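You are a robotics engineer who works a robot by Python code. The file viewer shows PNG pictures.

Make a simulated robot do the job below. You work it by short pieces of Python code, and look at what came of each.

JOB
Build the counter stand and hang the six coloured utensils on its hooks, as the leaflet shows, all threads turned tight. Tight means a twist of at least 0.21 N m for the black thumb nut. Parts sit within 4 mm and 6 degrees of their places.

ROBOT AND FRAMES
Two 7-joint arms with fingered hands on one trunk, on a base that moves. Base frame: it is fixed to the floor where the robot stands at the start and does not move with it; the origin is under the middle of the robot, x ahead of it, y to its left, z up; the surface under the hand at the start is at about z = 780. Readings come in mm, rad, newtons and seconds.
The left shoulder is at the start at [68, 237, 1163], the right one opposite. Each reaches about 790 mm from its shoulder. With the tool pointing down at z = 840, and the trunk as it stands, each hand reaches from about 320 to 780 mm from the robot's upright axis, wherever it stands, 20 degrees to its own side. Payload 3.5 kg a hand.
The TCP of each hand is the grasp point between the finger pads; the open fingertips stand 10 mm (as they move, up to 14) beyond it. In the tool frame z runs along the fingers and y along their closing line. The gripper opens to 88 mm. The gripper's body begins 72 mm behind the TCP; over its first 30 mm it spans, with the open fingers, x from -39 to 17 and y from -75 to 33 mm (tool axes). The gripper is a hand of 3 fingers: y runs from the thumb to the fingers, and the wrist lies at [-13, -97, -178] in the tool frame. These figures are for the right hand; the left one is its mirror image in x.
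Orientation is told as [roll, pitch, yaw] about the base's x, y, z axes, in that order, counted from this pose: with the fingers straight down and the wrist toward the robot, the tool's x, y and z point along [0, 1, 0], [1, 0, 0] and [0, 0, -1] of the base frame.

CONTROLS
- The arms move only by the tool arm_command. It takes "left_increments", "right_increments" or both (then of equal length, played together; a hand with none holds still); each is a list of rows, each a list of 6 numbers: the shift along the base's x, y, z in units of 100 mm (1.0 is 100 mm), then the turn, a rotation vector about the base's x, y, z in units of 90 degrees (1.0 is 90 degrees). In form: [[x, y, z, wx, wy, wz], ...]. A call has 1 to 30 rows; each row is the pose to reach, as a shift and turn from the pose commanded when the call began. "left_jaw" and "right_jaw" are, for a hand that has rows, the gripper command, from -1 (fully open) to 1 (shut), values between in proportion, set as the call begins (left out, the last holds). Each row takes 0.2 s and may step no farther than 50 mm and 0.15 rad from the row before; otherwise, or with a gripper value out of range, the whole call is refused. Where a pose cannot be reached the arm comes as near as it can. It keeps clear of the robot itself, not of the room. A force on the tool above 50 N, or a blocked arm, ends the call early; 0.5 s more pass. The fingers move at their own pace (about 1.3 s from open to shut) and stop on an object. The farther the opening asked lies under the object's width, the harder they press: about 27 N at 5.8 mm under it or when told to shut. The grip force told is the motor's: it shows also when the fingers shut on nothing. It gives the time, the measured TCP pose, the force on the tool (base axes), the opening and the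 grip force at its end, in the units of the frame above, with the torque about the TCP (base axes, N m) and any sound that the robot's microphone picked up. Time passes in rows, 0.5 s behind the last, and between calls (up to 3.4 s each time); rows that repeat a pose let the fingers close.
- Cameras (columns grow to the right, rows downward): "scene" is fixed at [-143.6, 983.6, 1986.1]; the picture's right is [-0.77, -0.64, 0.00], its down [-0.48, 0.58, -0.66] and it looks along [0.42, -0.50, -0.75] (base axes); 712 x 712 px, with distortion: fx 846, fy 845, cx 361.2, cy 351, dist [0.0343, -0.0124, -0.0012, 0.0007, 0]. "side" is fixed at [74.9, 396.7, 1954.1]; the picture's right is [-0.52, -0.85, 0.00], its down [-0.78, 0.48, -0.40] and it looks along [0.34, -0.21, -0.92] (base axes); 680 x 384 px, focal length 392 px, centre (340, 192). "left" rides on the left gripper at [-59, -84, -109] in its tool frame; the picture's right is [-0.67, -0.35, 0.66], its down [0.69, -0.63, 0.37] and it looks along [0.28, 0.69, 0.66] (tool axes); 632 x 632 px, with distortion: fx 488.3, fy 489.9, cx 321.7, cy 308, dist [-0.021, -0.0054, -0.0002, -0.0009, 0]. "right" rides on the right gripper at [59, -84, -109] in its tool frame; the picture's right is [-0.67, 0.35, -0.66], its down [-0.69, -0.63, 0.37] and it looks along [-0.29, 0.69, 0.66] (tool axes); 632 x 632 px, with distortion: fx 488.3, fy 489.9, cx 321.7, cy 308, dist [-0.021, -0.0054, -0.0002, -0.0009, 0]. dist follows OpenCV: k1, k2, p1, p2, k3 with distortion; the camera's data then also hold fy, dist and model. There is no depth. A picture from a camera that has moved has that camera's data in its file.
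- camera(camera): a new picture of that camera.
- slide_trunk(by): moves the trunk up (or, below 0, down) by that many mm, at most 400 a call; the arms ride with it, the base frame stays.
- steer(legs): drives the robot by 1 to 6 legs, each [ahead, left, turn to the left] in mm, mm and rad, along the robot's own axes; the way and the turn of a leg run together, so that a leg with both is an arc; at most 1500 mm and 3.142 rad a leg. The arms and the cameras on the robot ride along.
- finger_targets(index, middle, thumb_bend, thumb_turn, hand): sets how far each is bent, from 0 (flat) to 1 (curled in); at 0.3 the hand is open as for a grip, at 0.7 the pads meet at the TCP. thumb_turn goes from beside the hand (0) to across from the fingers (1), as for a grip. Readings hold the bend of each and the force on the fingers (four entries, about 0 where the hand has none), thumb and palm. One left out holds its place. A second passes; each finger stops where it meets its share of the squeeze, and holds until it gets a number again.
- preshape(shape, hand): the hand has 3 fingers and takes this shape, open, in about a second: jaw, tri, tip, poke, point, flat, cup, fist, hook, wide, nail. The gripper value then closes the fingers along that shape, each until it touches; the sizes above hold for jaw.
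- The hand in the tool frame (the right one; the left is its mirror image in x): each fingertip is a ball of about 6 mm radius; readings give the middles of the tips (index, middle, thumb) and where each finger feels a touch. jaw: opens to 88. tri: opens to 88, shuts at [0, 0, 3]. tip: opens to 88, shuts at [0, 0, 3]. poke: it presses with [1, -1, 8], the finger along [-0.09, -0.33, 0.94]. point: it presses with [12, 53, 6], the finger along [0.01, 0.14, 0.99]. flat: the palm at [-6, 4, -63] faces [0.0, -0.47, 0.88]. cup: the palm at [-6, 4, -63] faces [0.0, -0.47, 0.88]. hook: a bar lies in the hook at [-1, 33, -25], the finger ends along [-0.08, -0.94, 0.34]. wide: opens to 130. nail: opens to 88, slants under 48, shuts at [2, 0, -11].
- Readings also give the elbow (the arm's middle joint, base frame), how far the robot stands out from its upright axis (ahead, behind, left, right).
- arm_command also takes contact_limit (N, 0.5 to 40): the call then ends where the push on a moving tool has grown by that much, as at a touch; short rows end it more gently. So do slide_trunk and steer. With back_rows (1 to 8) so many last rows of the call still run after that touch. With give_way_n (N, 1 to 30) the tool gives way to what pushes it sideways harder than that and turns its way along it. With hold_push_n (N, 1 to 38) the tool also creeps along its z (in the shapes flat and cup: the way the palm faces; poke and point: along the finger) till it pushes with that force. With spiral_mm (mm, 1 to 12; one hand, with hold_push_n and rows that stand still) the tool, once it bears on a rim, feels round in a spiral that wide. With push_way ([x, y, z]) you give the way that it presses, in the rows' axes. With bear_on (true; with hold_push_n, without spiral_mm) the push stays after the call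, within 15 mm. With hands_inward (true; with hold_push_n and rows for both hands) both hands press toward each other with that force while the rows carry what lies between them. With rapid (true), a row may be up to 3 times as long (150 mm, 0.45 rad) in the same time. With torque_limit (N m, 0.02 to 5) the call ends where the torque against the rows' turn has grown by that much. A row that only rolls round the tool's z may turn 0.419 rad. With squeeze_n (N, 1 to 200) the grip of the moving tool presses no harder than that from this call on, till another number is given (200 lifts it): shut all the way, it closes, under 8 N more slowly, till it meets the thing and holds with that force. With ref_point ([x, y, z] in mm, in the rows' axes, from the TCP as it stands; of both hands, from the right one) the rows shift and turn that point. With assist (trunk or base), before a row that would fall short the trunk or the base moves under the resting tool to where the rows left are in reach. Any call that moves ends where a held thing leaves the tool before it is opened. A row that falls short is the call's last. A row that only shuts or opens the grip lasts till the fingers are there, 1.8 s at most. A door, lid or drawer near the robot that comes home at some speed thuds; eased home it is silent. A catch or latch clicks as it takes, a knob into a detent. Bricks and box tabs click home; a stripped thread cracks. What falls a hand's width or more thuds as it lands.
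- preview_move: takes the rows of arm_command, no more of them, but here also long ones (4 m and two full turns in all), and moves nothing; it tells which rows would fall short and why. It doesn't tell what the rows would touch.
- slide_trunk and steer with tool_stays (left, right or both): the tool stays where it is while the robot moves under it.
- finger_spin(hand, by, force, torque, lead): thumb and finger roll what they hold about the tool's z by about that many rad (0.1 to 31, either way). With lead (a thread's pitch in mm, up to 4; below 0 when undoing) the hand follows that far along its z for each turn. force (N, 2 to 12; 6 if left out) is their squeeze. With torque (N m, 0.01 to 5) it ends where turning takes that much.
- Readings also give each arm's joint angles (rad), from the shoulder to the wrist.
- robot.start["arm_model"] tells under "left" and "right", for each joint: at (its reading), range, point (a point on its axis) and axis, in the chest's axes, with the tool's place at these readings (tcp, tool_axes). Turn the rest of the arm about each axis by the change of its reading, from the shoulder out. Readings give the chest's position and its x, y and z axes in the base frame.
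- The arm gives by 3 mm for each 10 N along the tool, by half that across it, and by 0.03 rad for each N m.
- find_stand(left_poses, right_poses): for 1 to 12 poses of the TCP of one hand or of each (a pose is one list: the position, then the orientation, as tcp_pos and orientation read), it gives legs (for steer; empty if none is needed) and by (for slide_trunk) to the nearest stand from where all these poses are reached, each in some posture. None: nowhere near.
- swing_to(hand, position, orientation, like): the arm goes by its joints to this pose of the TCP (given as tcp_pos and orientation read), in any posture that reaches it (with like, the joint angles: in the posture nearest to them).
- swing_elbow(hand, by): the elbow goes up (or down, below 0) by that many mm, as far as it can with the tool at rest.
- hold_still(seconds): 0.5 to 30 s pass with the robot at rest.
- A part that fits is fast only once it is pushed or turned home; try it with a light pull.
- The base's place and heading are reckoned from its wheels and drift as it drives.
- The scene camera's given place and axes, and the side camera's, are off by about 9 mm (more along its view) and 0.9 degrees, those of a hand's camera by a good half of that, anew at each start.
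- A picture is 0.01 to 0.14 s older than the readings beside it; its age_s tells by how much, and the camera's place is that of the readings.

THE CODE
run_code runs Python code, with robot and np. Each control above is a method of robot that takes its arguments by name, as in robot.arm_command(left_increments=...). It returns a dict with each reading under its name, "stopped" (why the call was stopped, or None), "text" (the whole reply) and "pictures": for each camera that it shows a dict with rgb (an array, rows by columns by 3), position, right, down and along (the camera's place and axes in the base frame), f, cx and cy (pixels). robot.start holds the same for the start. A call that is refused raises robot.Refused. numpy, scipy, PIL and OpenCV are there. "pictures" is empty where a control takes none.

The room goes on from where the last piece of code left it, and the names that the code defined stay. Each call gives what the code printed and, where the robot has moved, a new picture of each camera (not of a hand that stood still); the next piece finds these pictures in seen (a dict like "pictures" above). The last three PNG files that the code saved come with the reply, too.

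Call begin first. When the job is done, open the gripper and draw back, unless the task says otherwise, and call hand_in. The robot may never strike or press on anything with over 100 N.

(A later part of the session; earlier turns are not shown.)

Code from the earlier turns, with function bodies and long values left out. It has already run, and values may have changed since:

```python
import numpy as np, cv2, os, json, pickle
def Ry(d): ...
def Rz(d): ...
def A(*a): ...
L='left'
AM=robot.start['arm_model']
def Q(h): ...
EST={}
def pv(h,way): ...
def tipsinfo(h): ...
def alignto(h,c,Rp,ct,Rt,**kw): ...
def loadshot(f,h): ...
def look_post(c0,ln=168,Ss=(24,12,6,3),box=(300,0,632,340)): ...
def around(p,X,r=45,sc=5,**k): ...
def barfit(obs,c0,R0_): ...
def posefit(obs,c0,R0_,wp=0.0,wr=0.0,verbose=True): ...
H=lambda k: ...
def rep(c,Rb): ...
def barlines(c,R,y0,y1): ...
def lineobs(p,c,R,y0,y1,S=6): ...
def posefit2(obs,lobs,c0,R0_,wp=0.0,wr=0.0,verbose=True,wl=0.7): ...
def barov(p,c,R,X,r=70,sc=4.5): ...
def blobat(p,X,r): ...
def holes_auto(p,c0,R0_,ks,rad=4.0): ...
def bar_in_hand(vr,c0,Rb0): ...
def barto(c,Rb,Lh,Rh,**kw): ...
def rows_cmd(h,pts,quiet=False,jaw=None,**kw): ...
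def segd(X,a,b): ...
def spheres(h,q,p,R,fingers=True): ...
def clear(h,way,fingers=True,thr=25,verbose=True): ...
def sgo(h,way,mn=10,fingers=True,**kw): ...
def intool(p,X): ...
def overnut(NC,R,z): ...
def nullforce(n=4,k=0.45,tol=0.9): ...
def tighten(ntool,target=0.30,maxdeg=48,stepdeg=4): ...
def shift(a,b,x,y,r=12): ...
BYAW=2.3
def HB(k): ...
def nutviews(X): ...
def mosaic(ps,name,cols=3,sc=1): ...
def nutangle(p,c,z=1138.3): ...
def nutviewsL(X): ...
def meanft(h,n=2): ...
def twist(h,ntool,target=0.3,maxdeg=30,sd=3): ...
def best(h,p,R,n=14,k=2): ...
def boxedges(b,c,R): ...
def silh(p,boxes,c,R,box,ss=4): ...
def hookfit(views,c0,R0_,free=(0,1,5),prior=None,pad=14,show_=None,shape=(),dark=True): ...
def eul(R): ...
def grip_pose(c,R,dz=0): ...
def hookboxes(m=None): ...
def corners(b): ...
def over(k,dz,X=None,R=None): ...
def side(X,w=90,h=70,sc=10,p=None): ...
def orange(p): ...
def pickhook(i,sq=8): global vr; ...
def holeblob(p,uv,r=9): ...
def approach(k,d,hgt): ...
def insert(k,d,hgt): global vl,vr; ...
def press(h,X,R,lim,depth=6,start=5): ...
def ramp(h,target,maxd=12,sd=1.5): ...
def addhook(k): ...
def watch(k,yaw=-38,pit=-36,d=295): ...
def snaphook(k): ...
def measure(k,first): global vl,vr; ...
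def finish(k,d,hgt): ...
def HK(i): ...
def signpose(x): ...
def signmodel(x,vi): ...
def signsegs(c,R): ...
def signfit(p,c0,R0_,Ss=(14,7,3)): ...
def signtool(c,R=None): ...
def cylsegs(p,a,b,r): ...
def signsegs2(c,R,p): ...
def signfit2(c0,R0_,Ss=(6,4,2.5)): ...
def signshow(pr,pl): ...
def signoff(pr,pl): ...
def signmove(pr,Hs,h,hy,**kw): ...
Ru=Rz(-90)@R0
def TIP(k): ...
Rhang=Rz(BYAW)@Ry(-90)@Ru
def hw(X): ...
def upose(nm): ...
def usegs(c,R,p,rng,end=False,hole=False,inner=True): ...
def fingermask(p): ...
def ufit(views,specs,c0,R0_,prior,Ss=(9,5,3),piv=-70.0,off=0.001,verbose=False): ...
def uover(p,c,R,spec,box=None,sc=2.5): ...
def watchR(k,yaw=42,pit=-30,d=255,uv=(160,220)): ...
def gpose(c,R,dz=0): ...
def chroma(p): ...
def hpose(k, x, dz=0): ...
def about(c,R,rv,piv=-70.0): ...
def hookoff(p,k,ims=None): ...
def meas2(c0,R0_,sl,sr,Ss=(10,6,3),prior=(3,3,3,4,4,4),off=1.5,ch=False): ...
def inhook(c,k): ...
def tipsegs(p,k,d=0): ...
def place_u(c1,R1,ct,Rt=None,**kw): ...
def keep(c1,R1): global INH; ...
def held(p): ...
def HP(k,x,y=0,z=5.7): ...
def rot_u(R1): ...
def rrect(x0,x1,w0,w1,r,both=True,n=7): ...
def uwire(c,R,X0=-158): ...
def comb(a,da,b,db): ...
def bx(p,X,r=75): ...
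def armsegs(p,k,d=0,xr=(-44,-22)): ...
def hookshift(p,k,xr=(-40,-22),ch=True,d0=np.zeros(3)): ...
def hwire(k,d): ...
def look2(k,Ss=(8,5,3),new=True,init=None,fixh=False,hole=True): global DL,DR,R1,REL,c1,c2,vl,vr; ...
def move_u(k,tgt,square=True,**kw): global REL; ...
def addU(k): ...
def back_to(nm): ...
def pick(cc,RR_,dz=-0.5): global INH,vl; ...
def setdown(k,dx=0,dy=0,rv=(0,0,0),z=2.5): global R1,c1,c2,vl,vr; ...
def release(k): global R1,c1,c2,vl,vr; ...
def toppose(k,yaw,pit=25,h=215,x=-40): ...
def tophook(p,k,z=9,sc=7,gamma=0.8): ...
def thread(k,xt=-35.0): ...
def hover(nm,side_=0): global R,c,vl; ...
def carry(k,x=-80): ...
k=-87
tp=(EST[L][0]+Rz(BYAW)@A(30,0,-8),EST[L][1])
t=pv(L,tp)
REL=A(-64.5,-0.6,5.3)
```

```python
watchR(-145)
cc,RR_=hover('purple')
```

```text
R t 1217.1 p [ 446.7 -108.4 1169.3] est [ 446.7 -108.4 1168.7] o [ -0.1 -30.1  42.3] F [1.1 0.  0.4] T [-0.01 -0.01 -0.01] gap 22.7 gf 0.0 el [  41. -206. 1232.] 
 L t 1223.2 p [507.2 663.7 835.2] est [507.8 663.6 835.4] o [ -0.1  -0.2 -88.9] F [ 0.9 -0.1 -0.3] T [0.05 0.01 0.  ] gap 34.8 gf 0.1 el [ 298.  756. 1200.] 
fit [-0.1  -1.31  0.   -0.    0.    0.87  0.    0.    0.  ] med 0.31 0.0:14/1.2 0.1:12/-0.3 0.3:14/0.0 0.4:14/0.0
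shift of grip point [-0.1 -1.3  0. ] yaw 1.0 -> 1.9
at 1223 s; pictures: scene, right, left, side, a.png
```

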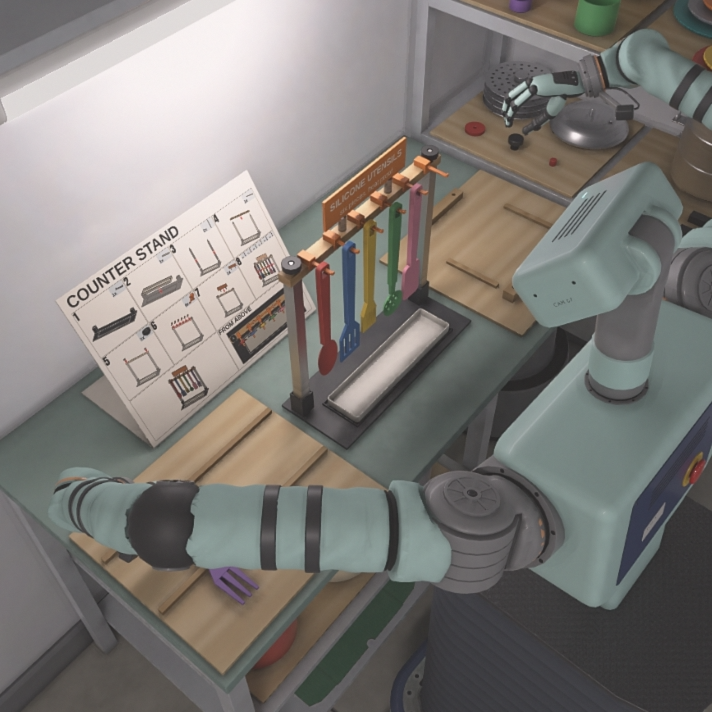

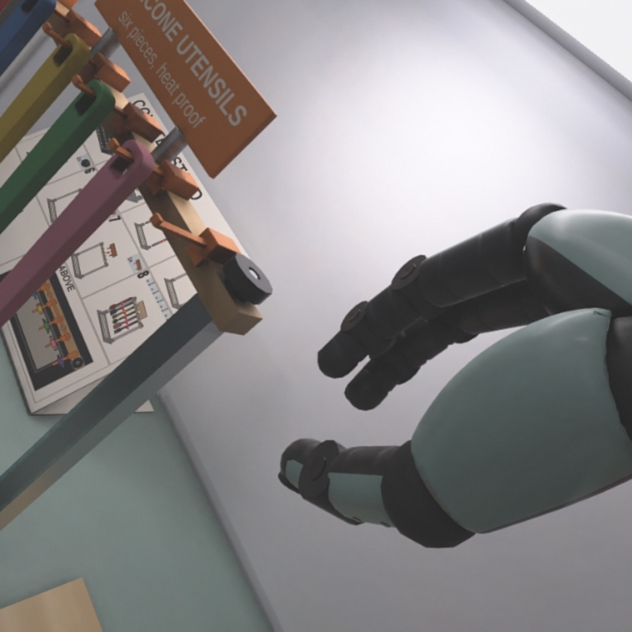

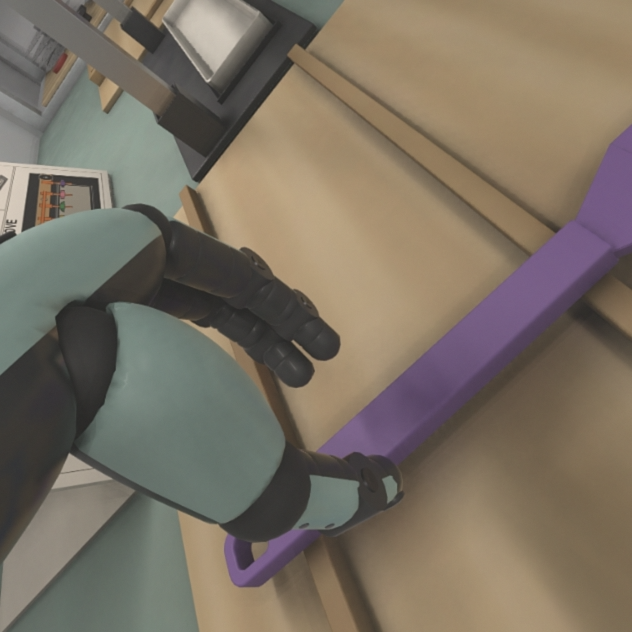

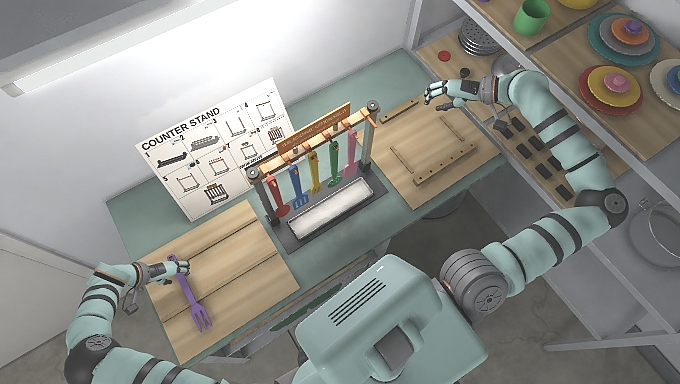

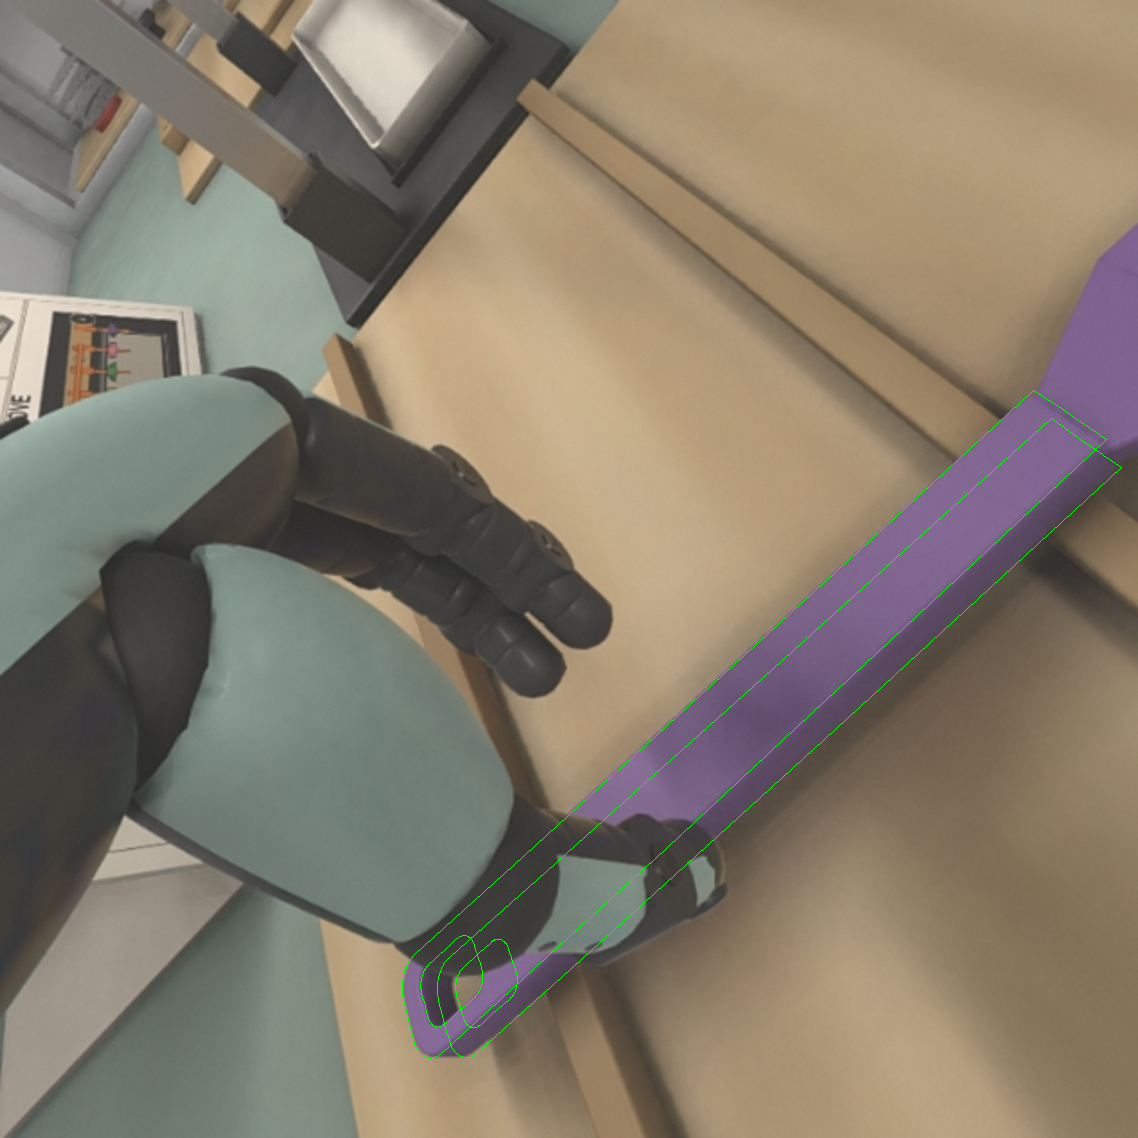

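```python
pick(cc,RR_)
```

```text
L t 1225.7 p [508.8 660.8 807. ] est [508.1 661.5 805.4] o [ -0.2  -0.2 -88.4] F [0.  0.3 0.1] T [ 0.02 -0.03  0.01] gap 34.8 gf 0.1 el [ 302.  750. 1176.] 
 L t 1227.6 p [508.4 660.6 806.6] est [508.2 661.3 805.7] o [ -0.2  -0.1 -88.4] F [0.2 0.3 0.7] T [ 0.02 -0.02 -0.03] gap 12.9 gf 14.7 el [ 302.  750. 1176.] 
   tips [[-4.1, 14.1, 2.3], [9.1, 13.5, 4.7], [0.2, -12.7, 2.7]] ff [8.4, 6.1, 0.0, 0.1, 14.5, 0.1] bend [0.63, 0.62, 0.65, 1.0]
 L t 1228.8 p [508.2 660.8 829.2] est [508.2 661.1 829.6] o [  0.1  -0.1 -88.3] F [-0.6  0.2 -0.7] T [-0.01 -0.03  0.  ] gap 12.9 gf 13.8 el [ 298.  757. 1198.] 
   tips [[-4.1, 14.1, 2.3], [9.1, 13.5, 4.7], [0.2, -12.7, 2.7]] ff [8.4, 6.0, 0.0, 0.0, 14.3, 0.0] bend [0.63, 0.62, 0.65, 1.0]
at 1229 s; pictures: scene, left, side, a.png
```

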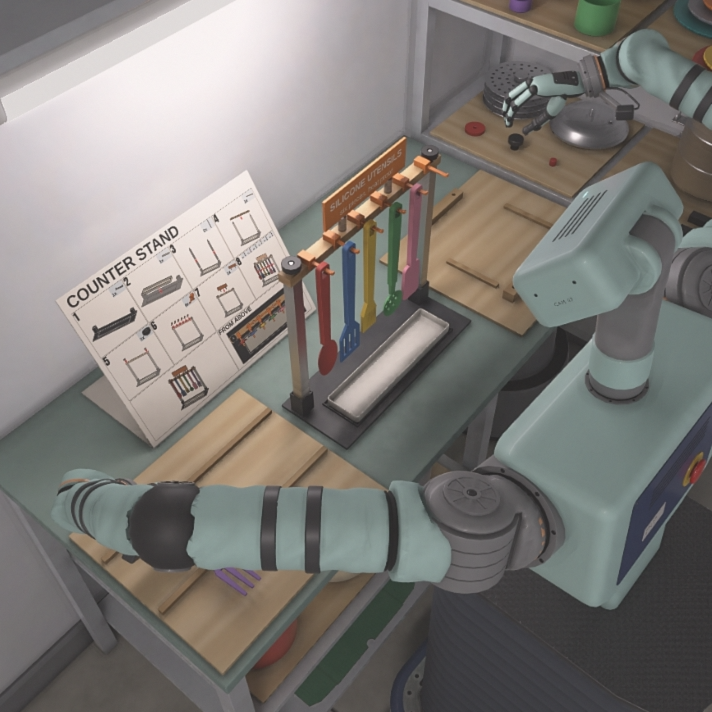

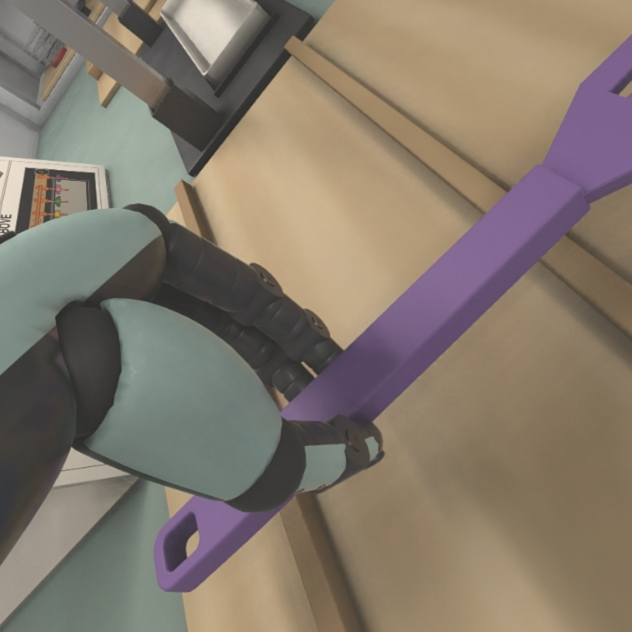

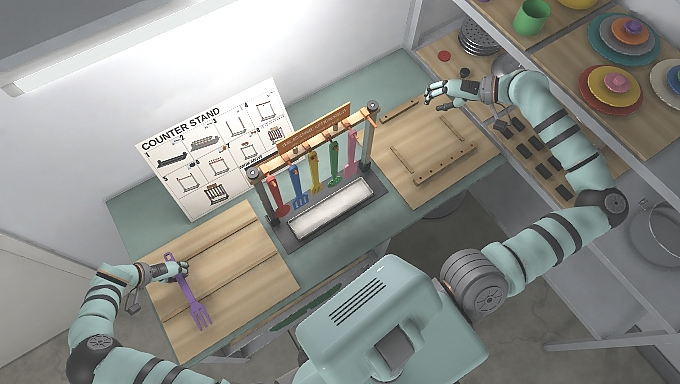

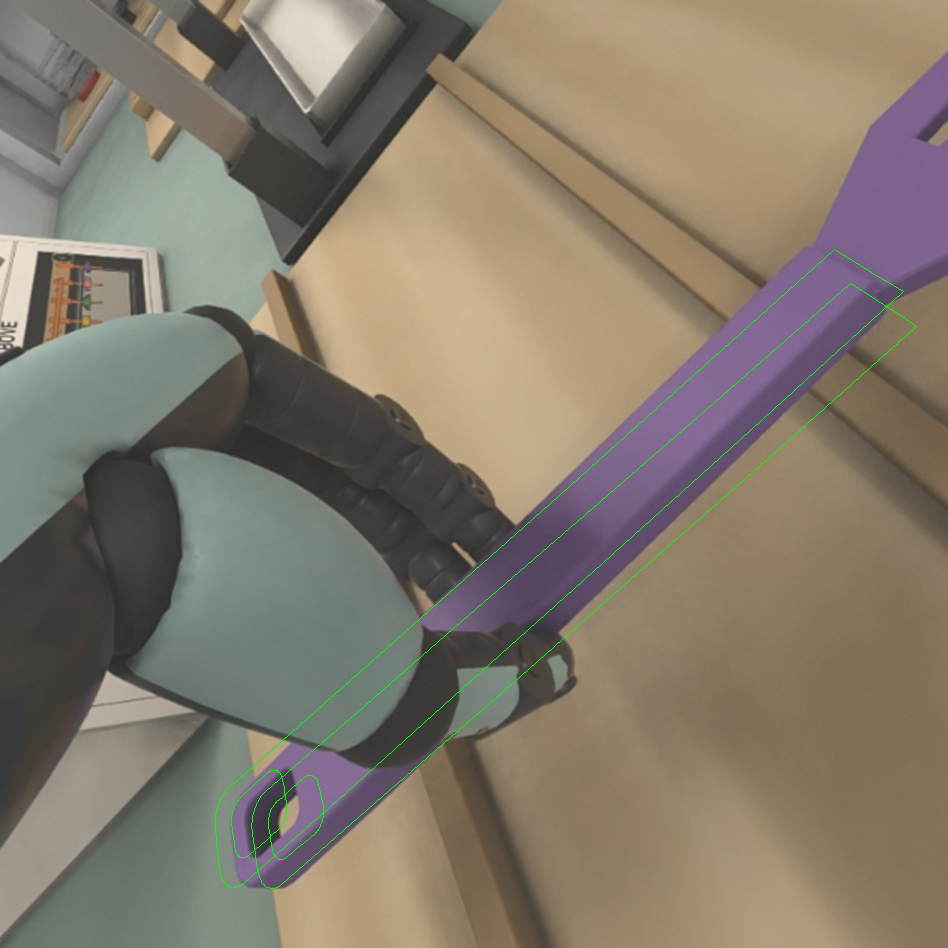

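```python
k=-145; INH=(A(69,-1,0.5),Ru.T@Ry(-1))
p0,R0_=EST[L]
w=[(p0+A(0,0,70),R0_),(A(508,555,1000),Ry(-45)@Ru),(A(488,445,1012),Rhang),(A(453,390,1015),Rhang),(A(442,330,1030),Rhang),(A(444,180,1045),Rhang)]
sgo(L,w,mn=12,step=30,ang=0.1); tipsinfo(L)
w=[(A(447,40,1052),Rhang),(hpose(k,-82),Rhang)]
print(pv(L,w),clear(L,w+[(hpose(k,-36,-8),Rhang)],thr=70))
```

```text
L t 1236.1 p [ 442.8  180.9 1044.9] est [ 443.7  180.2 1045. ] o [ 90.   -0.3 -87.7] F [-0.1  1.1 -0.4] T [-0.02  0.04  0.  ] gap 13.3 gf 14.2 el [ 368.  528. 1138.] 
   tips [[-6.2, 12.5, 3.8], [9.9, 13.5, 3.4], [1.2, -13.3, 2.9]] ff [8.2, 6.2, 0.0, 0.1, 14.4, 0.0] bend [0.64, 0.63, 0.65, 1.0]
   clear left {'postR': (17, 'tip', [505.0, 30.0, 1051.0]), 'bar': (44, 'tip', [505.0, 30.0, 1051.0]), 'hook-29': (69, 'tip', [444.0, 157.0, 1046.0]), 'hook-87': (65, 'fing', [505.0, 30.0, 1051.0]), 'hook-145': (52, 'tip', [482.0, 29.0, 1055.0]), 'u29': (48, 'tip', [444.0, 157.0, 1046.0]), 'u-29': (39, 'tip', [444.0, 157.0, 1046.0]), 'u-87': (18, 'fing', [505.0, 30.0, 1051.0])}
every row is in reach
left fingertips at the last pose, as now bent (base frame): [[463.0, 15.0, 1052.0], [463.0, 15.0, 1068.0], [462.0, 41.0, 1059.0]] 17
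at 1236 s; pictures: scene, left, side
```

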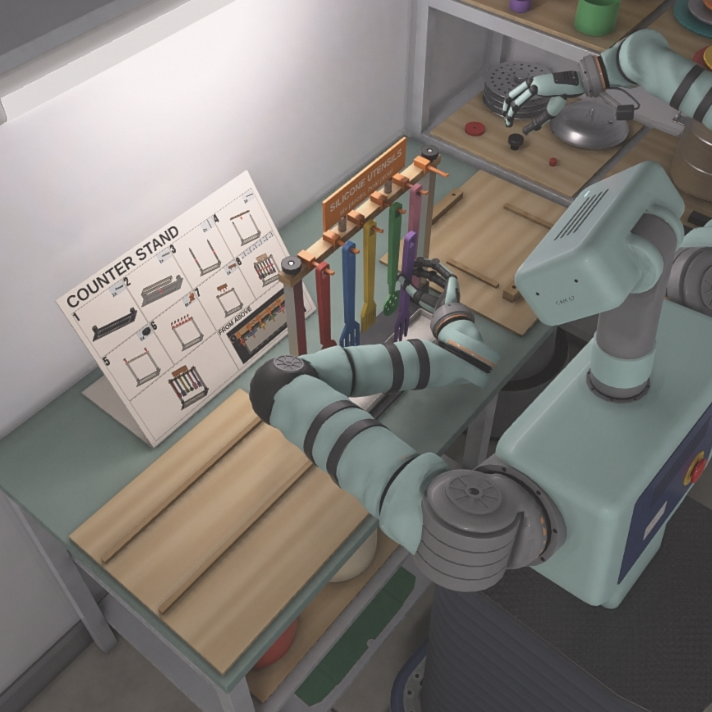

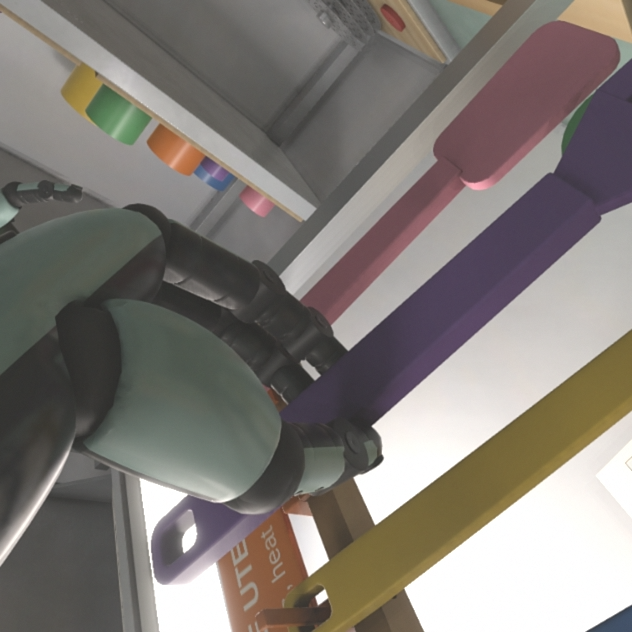

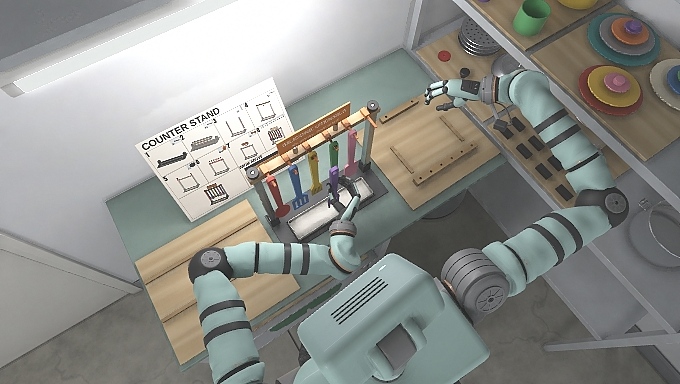

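```python
sgo(L,w,mn=12,step=25)
DL=A(-2.2,-0.3,-1.0); DR=A(-1,1.4,0.2); INH=(A(69,-1,-2),Ru.T@Ry(-2.5))
look2(k,Ss=(12,7,4,3))
```

```text
L t 1238.0 p [ 460.1   27.2 1058.1] est [ 459.3   27.7 1058.6] o [ 89.9  -0.3 -87.7] F [-0.3  0.2 -0.7] T [-0.02  0.    0.  ] gap 13.3 gf 13.7 el [ 322.  390. 1151.] 
fit [-0.37 -1.12 -0.93  1.13  0.43 -0.69 -0.65  0.2   2.  ] med 0.24 0.0:12/-0.1 0.1:14/0.1 0.2:7/0.3 0.3:7/-0.8 0.4:14/-0.0 0.5:14/0.2 0.6:14/-0.0 1.1:13/-0.1 1.4:11/-0.0 1.5:3/0.3
DL [-2.2 -0.6 -0.6] DR [-1.   1.6  0.9] hole L [-82.5  -0.8   3.9] R [-84.4  -2.7   4.5] => REL [-82.7  -0.7   3.6] mis 0.3 rot [ 1.1 -2.  -0.3]
at 1238 s; pictures: scene, left, side, a.png
```

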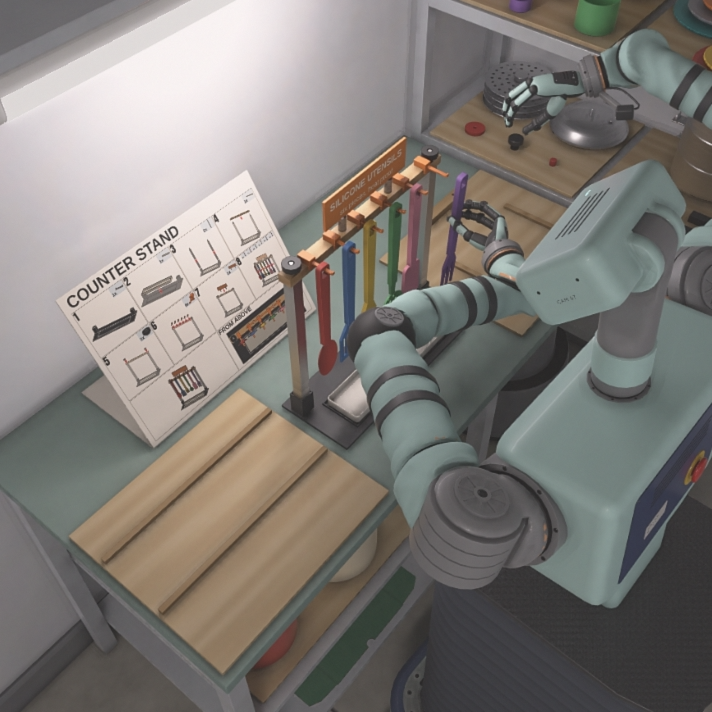

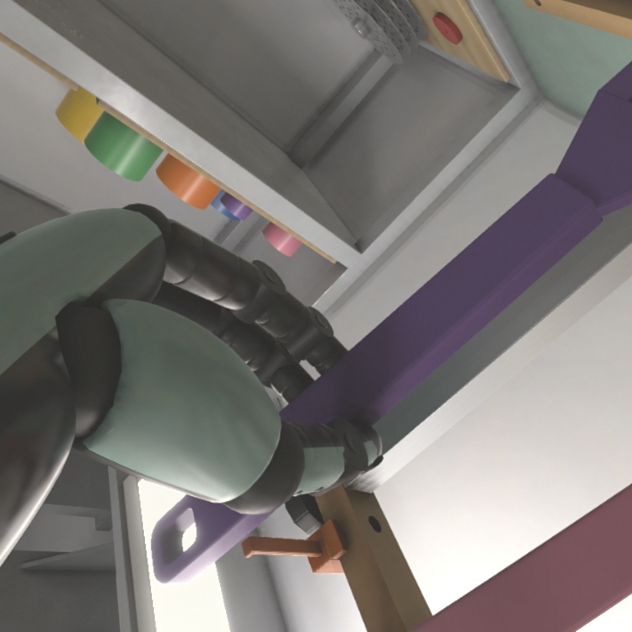

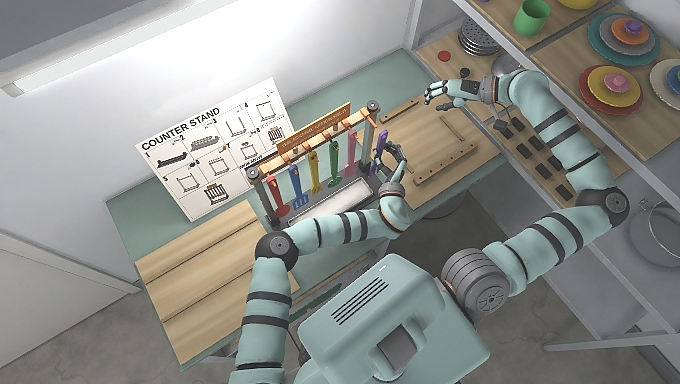

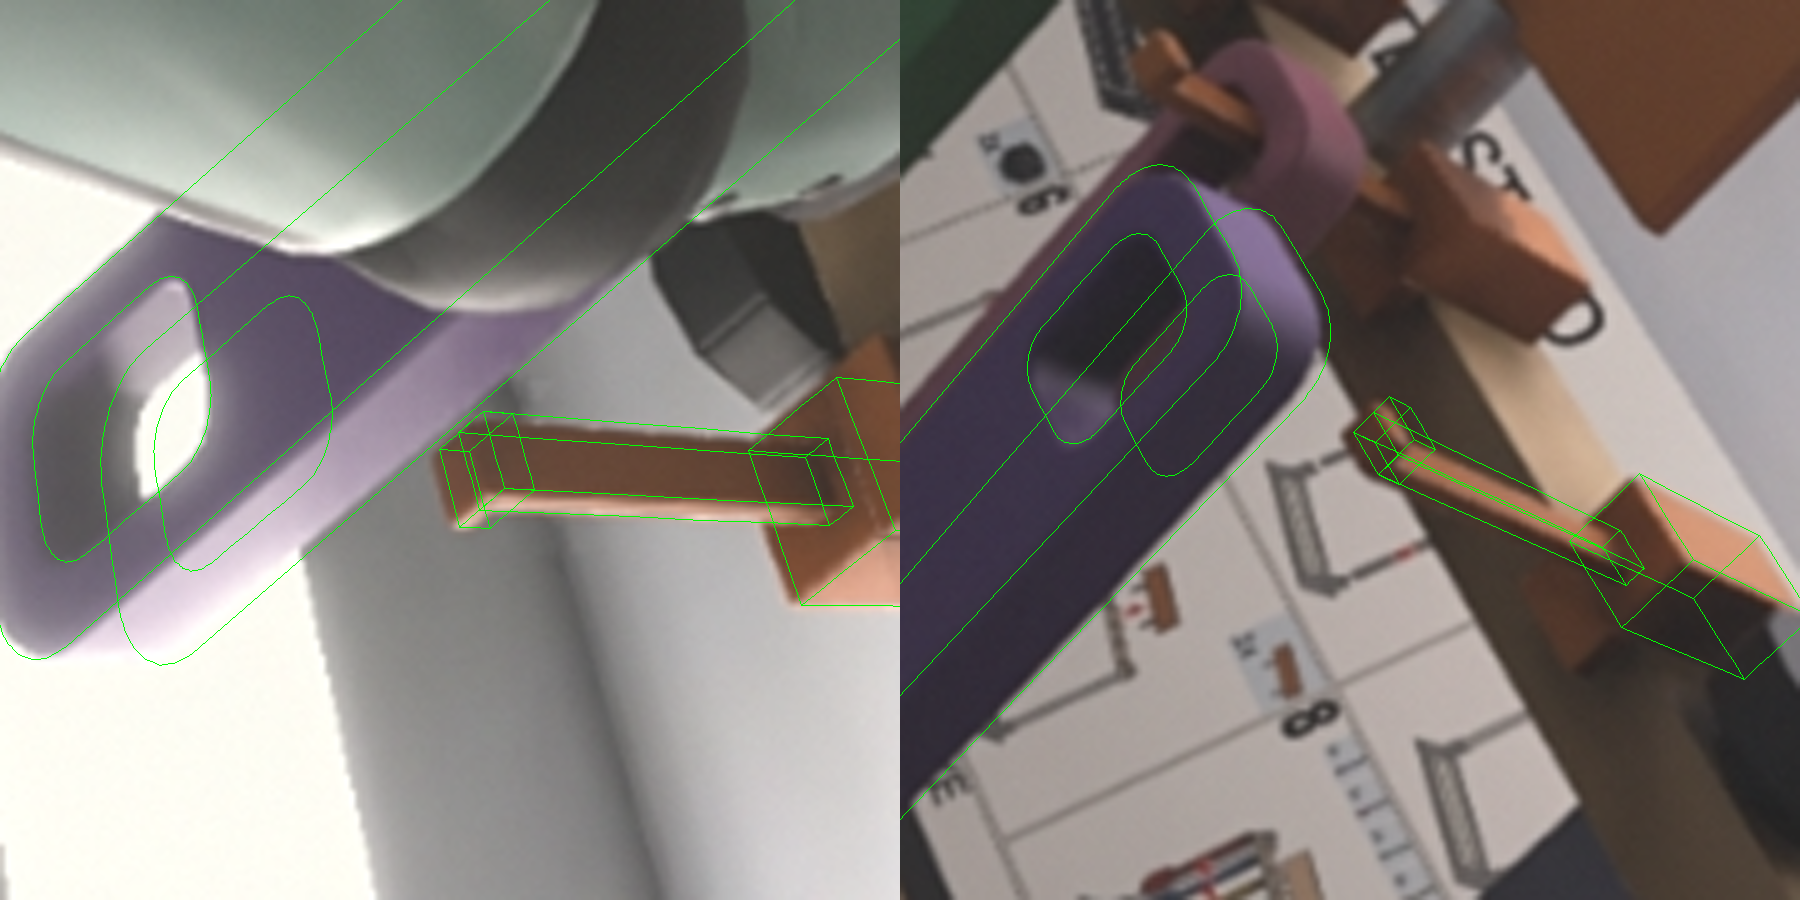

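```python
DL=DL+A(-0.3,0.4,0); DR=DR+A(-1.0,0,-0.3); REL=REL+A(0.7,-0.2,0.2)
move_u(k,(-66,0,5.9),n=3)
look2(k,Ss=(6,4,3),fixh=True)
```

```text
L t 1239.5 p [ 474.1   27.6 1061.2] est [ 473.2   28.5 1060.9] o [ 88.1  -0.4 -88.8] F [ 0.   0.4 -0.3] T [-0.01  0.01 -0.03] gap 13.2 gf 14.7 el [ 326.  400. 1161.] 
fit [ 0.69 -0.07  0.06  0.49 -0.61  2.33 -0.8  -0.28  2.2 ] med 0.2 0.0:11/-0.2 0.1:14/0.2 0.2:9/0.3 0.3:11/0.0 0.4:13/0.0 0.5:14/-0.2 0.6:14/-0.0 1.1:14/-0.2 1.4:14/-0.0 1.5:7/0.6
DL [-2.5 -0.2 -0.6] DR [-2.   1.6  0.6] hole L [-67.2   2.    7. ] R [-68.5  -0.    8.1] => REL [-66.9   1.7   7.3] mis 0.2 rot [ 0.5 -0.8  2. ]
at 1240 s; pictures: scene, left, side, a.png
```

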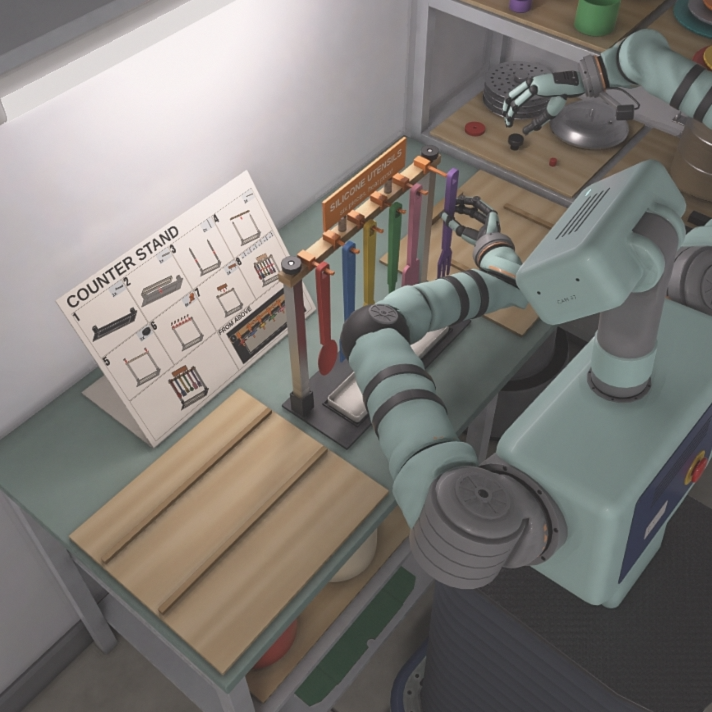

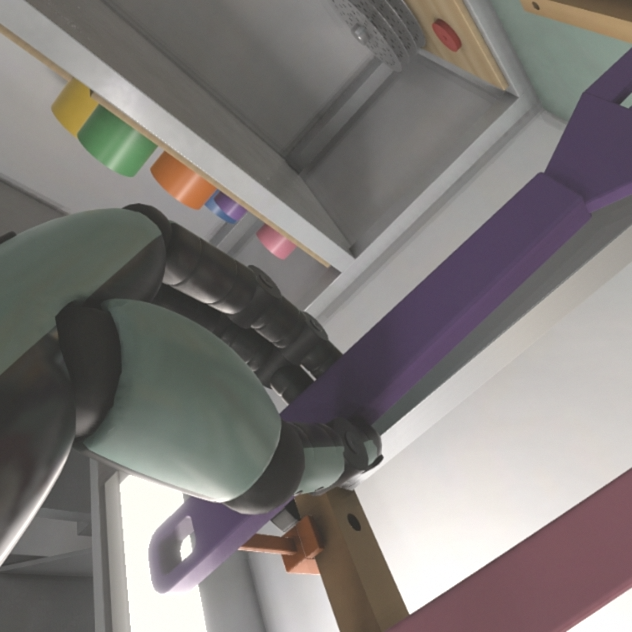

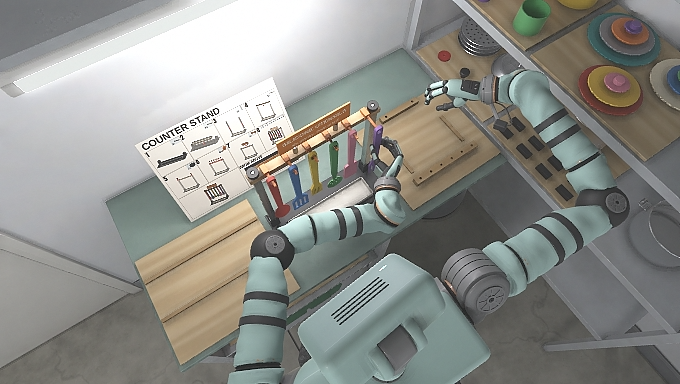

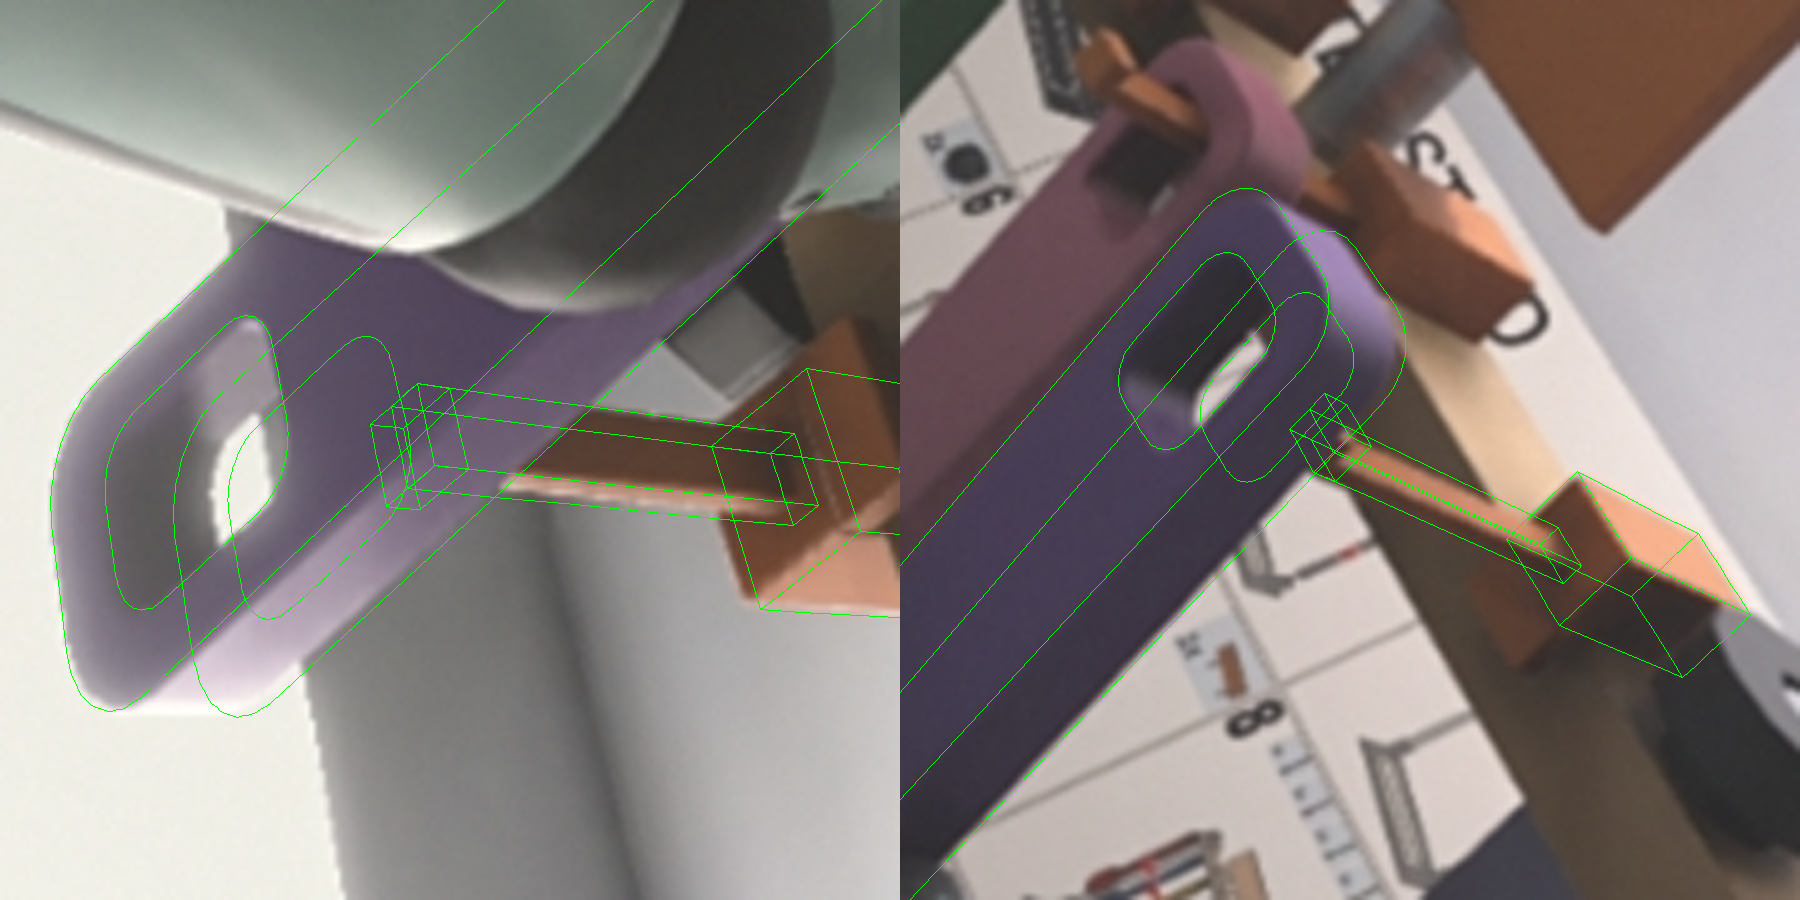

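```python
REL=A(-66.4,1.4,7.0); thread(k,-35.2)
```

```text
L t 1241.8 p [ 493.7   28.  1059.8] est [ 493.8   28.1 1059.9] o [ 88.2  -0.4 -88.7] F [-0.2 -0.2 -0.8] T [ 0.01  0.04 -0.01] gap 12.6 gf 13.9 el [ 327.  402. 1163.] 
 L t 1243.0 p [ 504.9   28.2 1055.7] est [ 504.7   28.4 1056.3] o [ 88.2  -0.4 -88.7] F [-0.2  1.  -0.8] T [-0.02  0.01  0.  ] gap 12.5 gf 14.0 el [ 329.  397. 1165.] 
fit [ 0.96 -1.11 -1.44 -5.04  1.34 -1.02 -0.32  2.34  0.03] med 0.19 0.0:11/-0.2 0.1:14/0.1 0.2:9/0.2 0.3:11/-0.3 1.1:11/0.0 1.3:3/-0.1 1.4:14/0.0
DL [-2.5 -0.2 -0.6] DR [-2.   1.6  0.6] hole L [-32.7  -1.8   3.6] R [-33.4  -1.2   2.5] => REL [-33.5  -1.2   2.6] mis 0.2 rot [-4.5  0.4  1. ]
at 1243 s; pictures: scene, left, side, a.png
```

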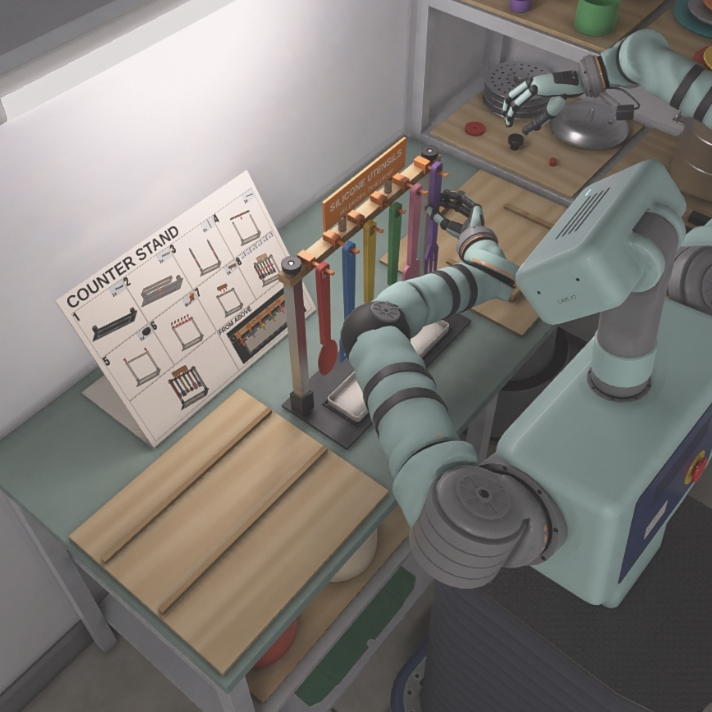

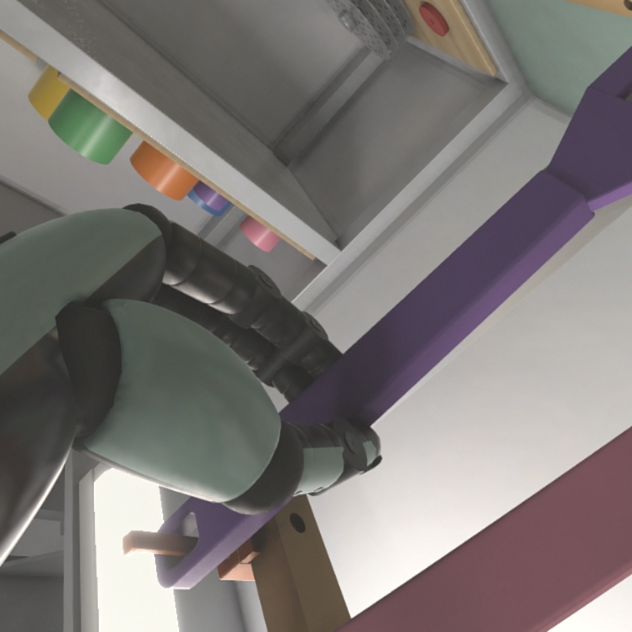

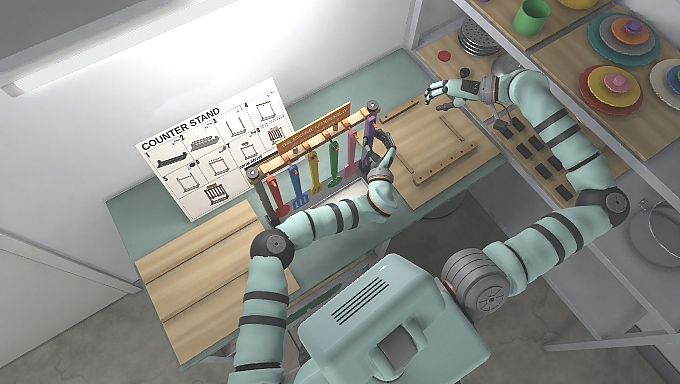

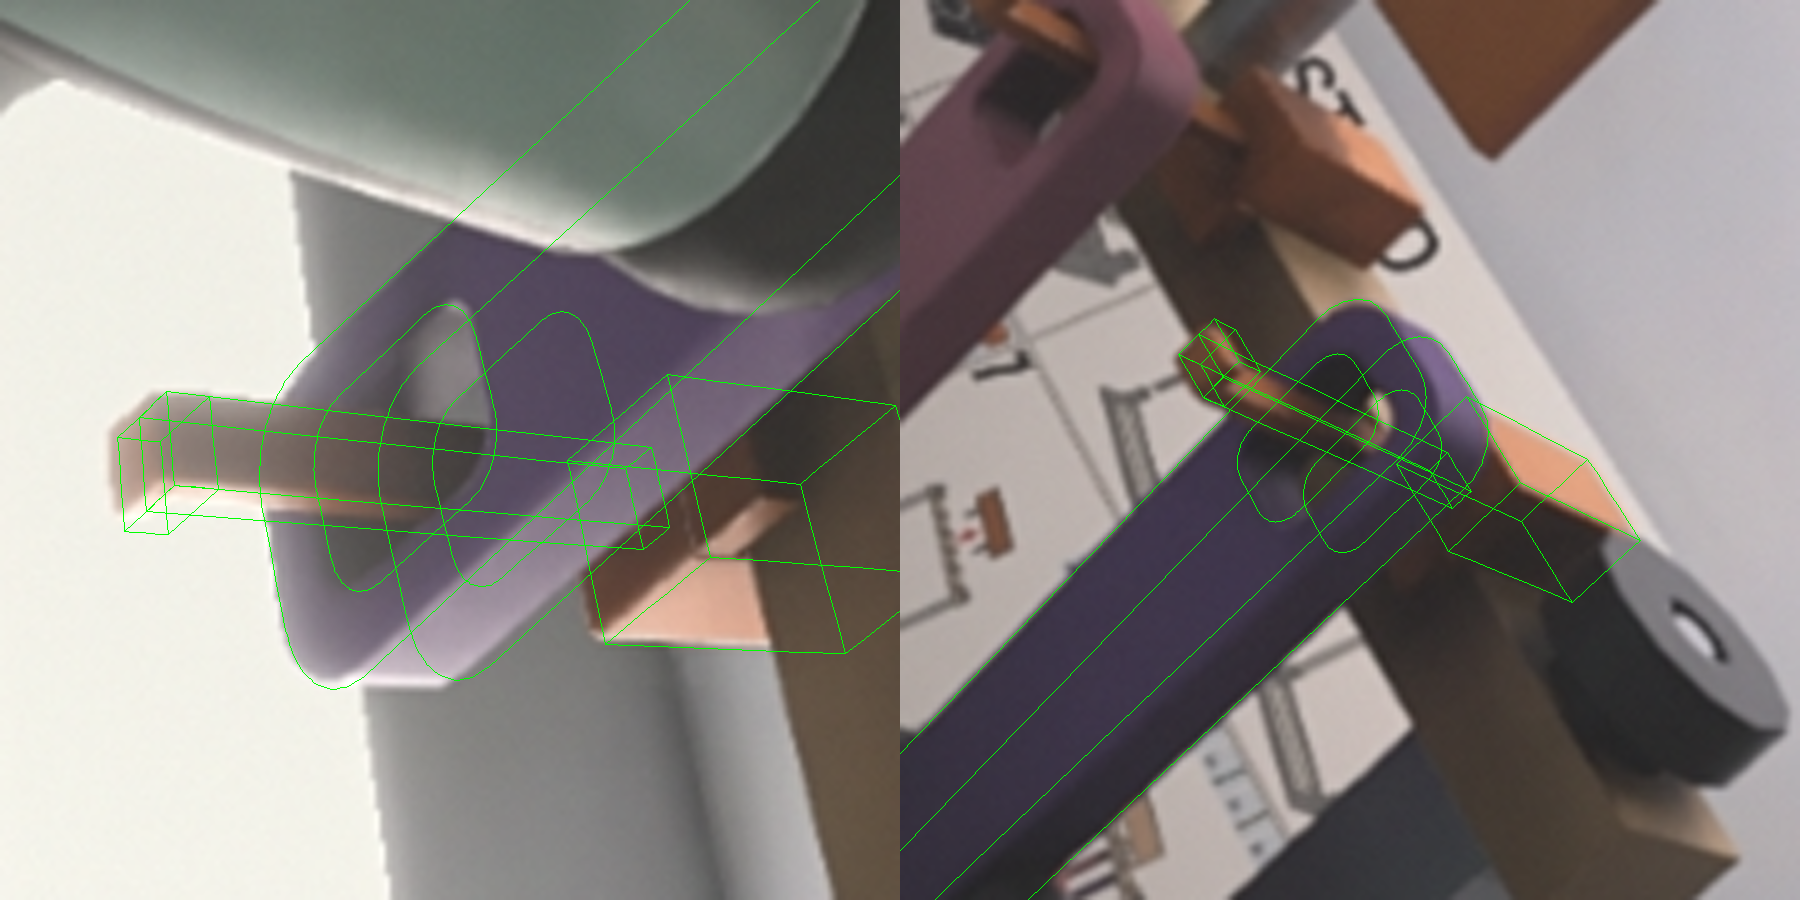

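```python
setdown(k,dx=-1.6,dy=0.5,rv=(0,-0.3,-0.7),z=2.6)
```

```text
L t 1244.1 p [ 504.    30.2 1051.1] est [ 503.5   29.9 1052.1] o [ 88.1   0.5 -88.9] F [-1.3 -0.5 -0.2] T [ 0.01 -0.04 -0.03] gap 12.5 gf 13.8 el [ 328.  400. 1164.] 
 L t 1245.7 p [ 503.3   30.  1050.2] est [ 503.3   30.  1050.2] o [ 88.1   0.4 -88.8] F [ 0.  -0.4 -0.8] T [ 0.   -0.01  0.  ] gap 12.5 gf 13.8 el [ 327.  398. 1161.] STOP: stopped in row 6 (left hand): the force on the tool changed by as much as was asked; the commanded pose now lies on the row's line, as far along as th
F [0.85 0.6  0.25]
fit [-0.6   0.23  0.5   0.27 -0.44 -0.38 -0.11  2.45  0.68] med 0.12 0.0:11/0.0 0.1:14/0.0 0.2:7/0.1 0.3:11/-0.3 0.4:1/-0.1 1.1:11/-0.0 1.4:14/-0.0
DL [-2.5 -0.2 -0.6] DR [-2.   1.6  0.6] hole L [-35.2  -0.8  -2.9] R [-35.8  -0.1  -3.4] => REL [-35.8  -0.3  -3.5] mis -0.3 rot [-4.2  0.1 -0.2]
at 1247 s; pictures: scene, left, side, a.png
```

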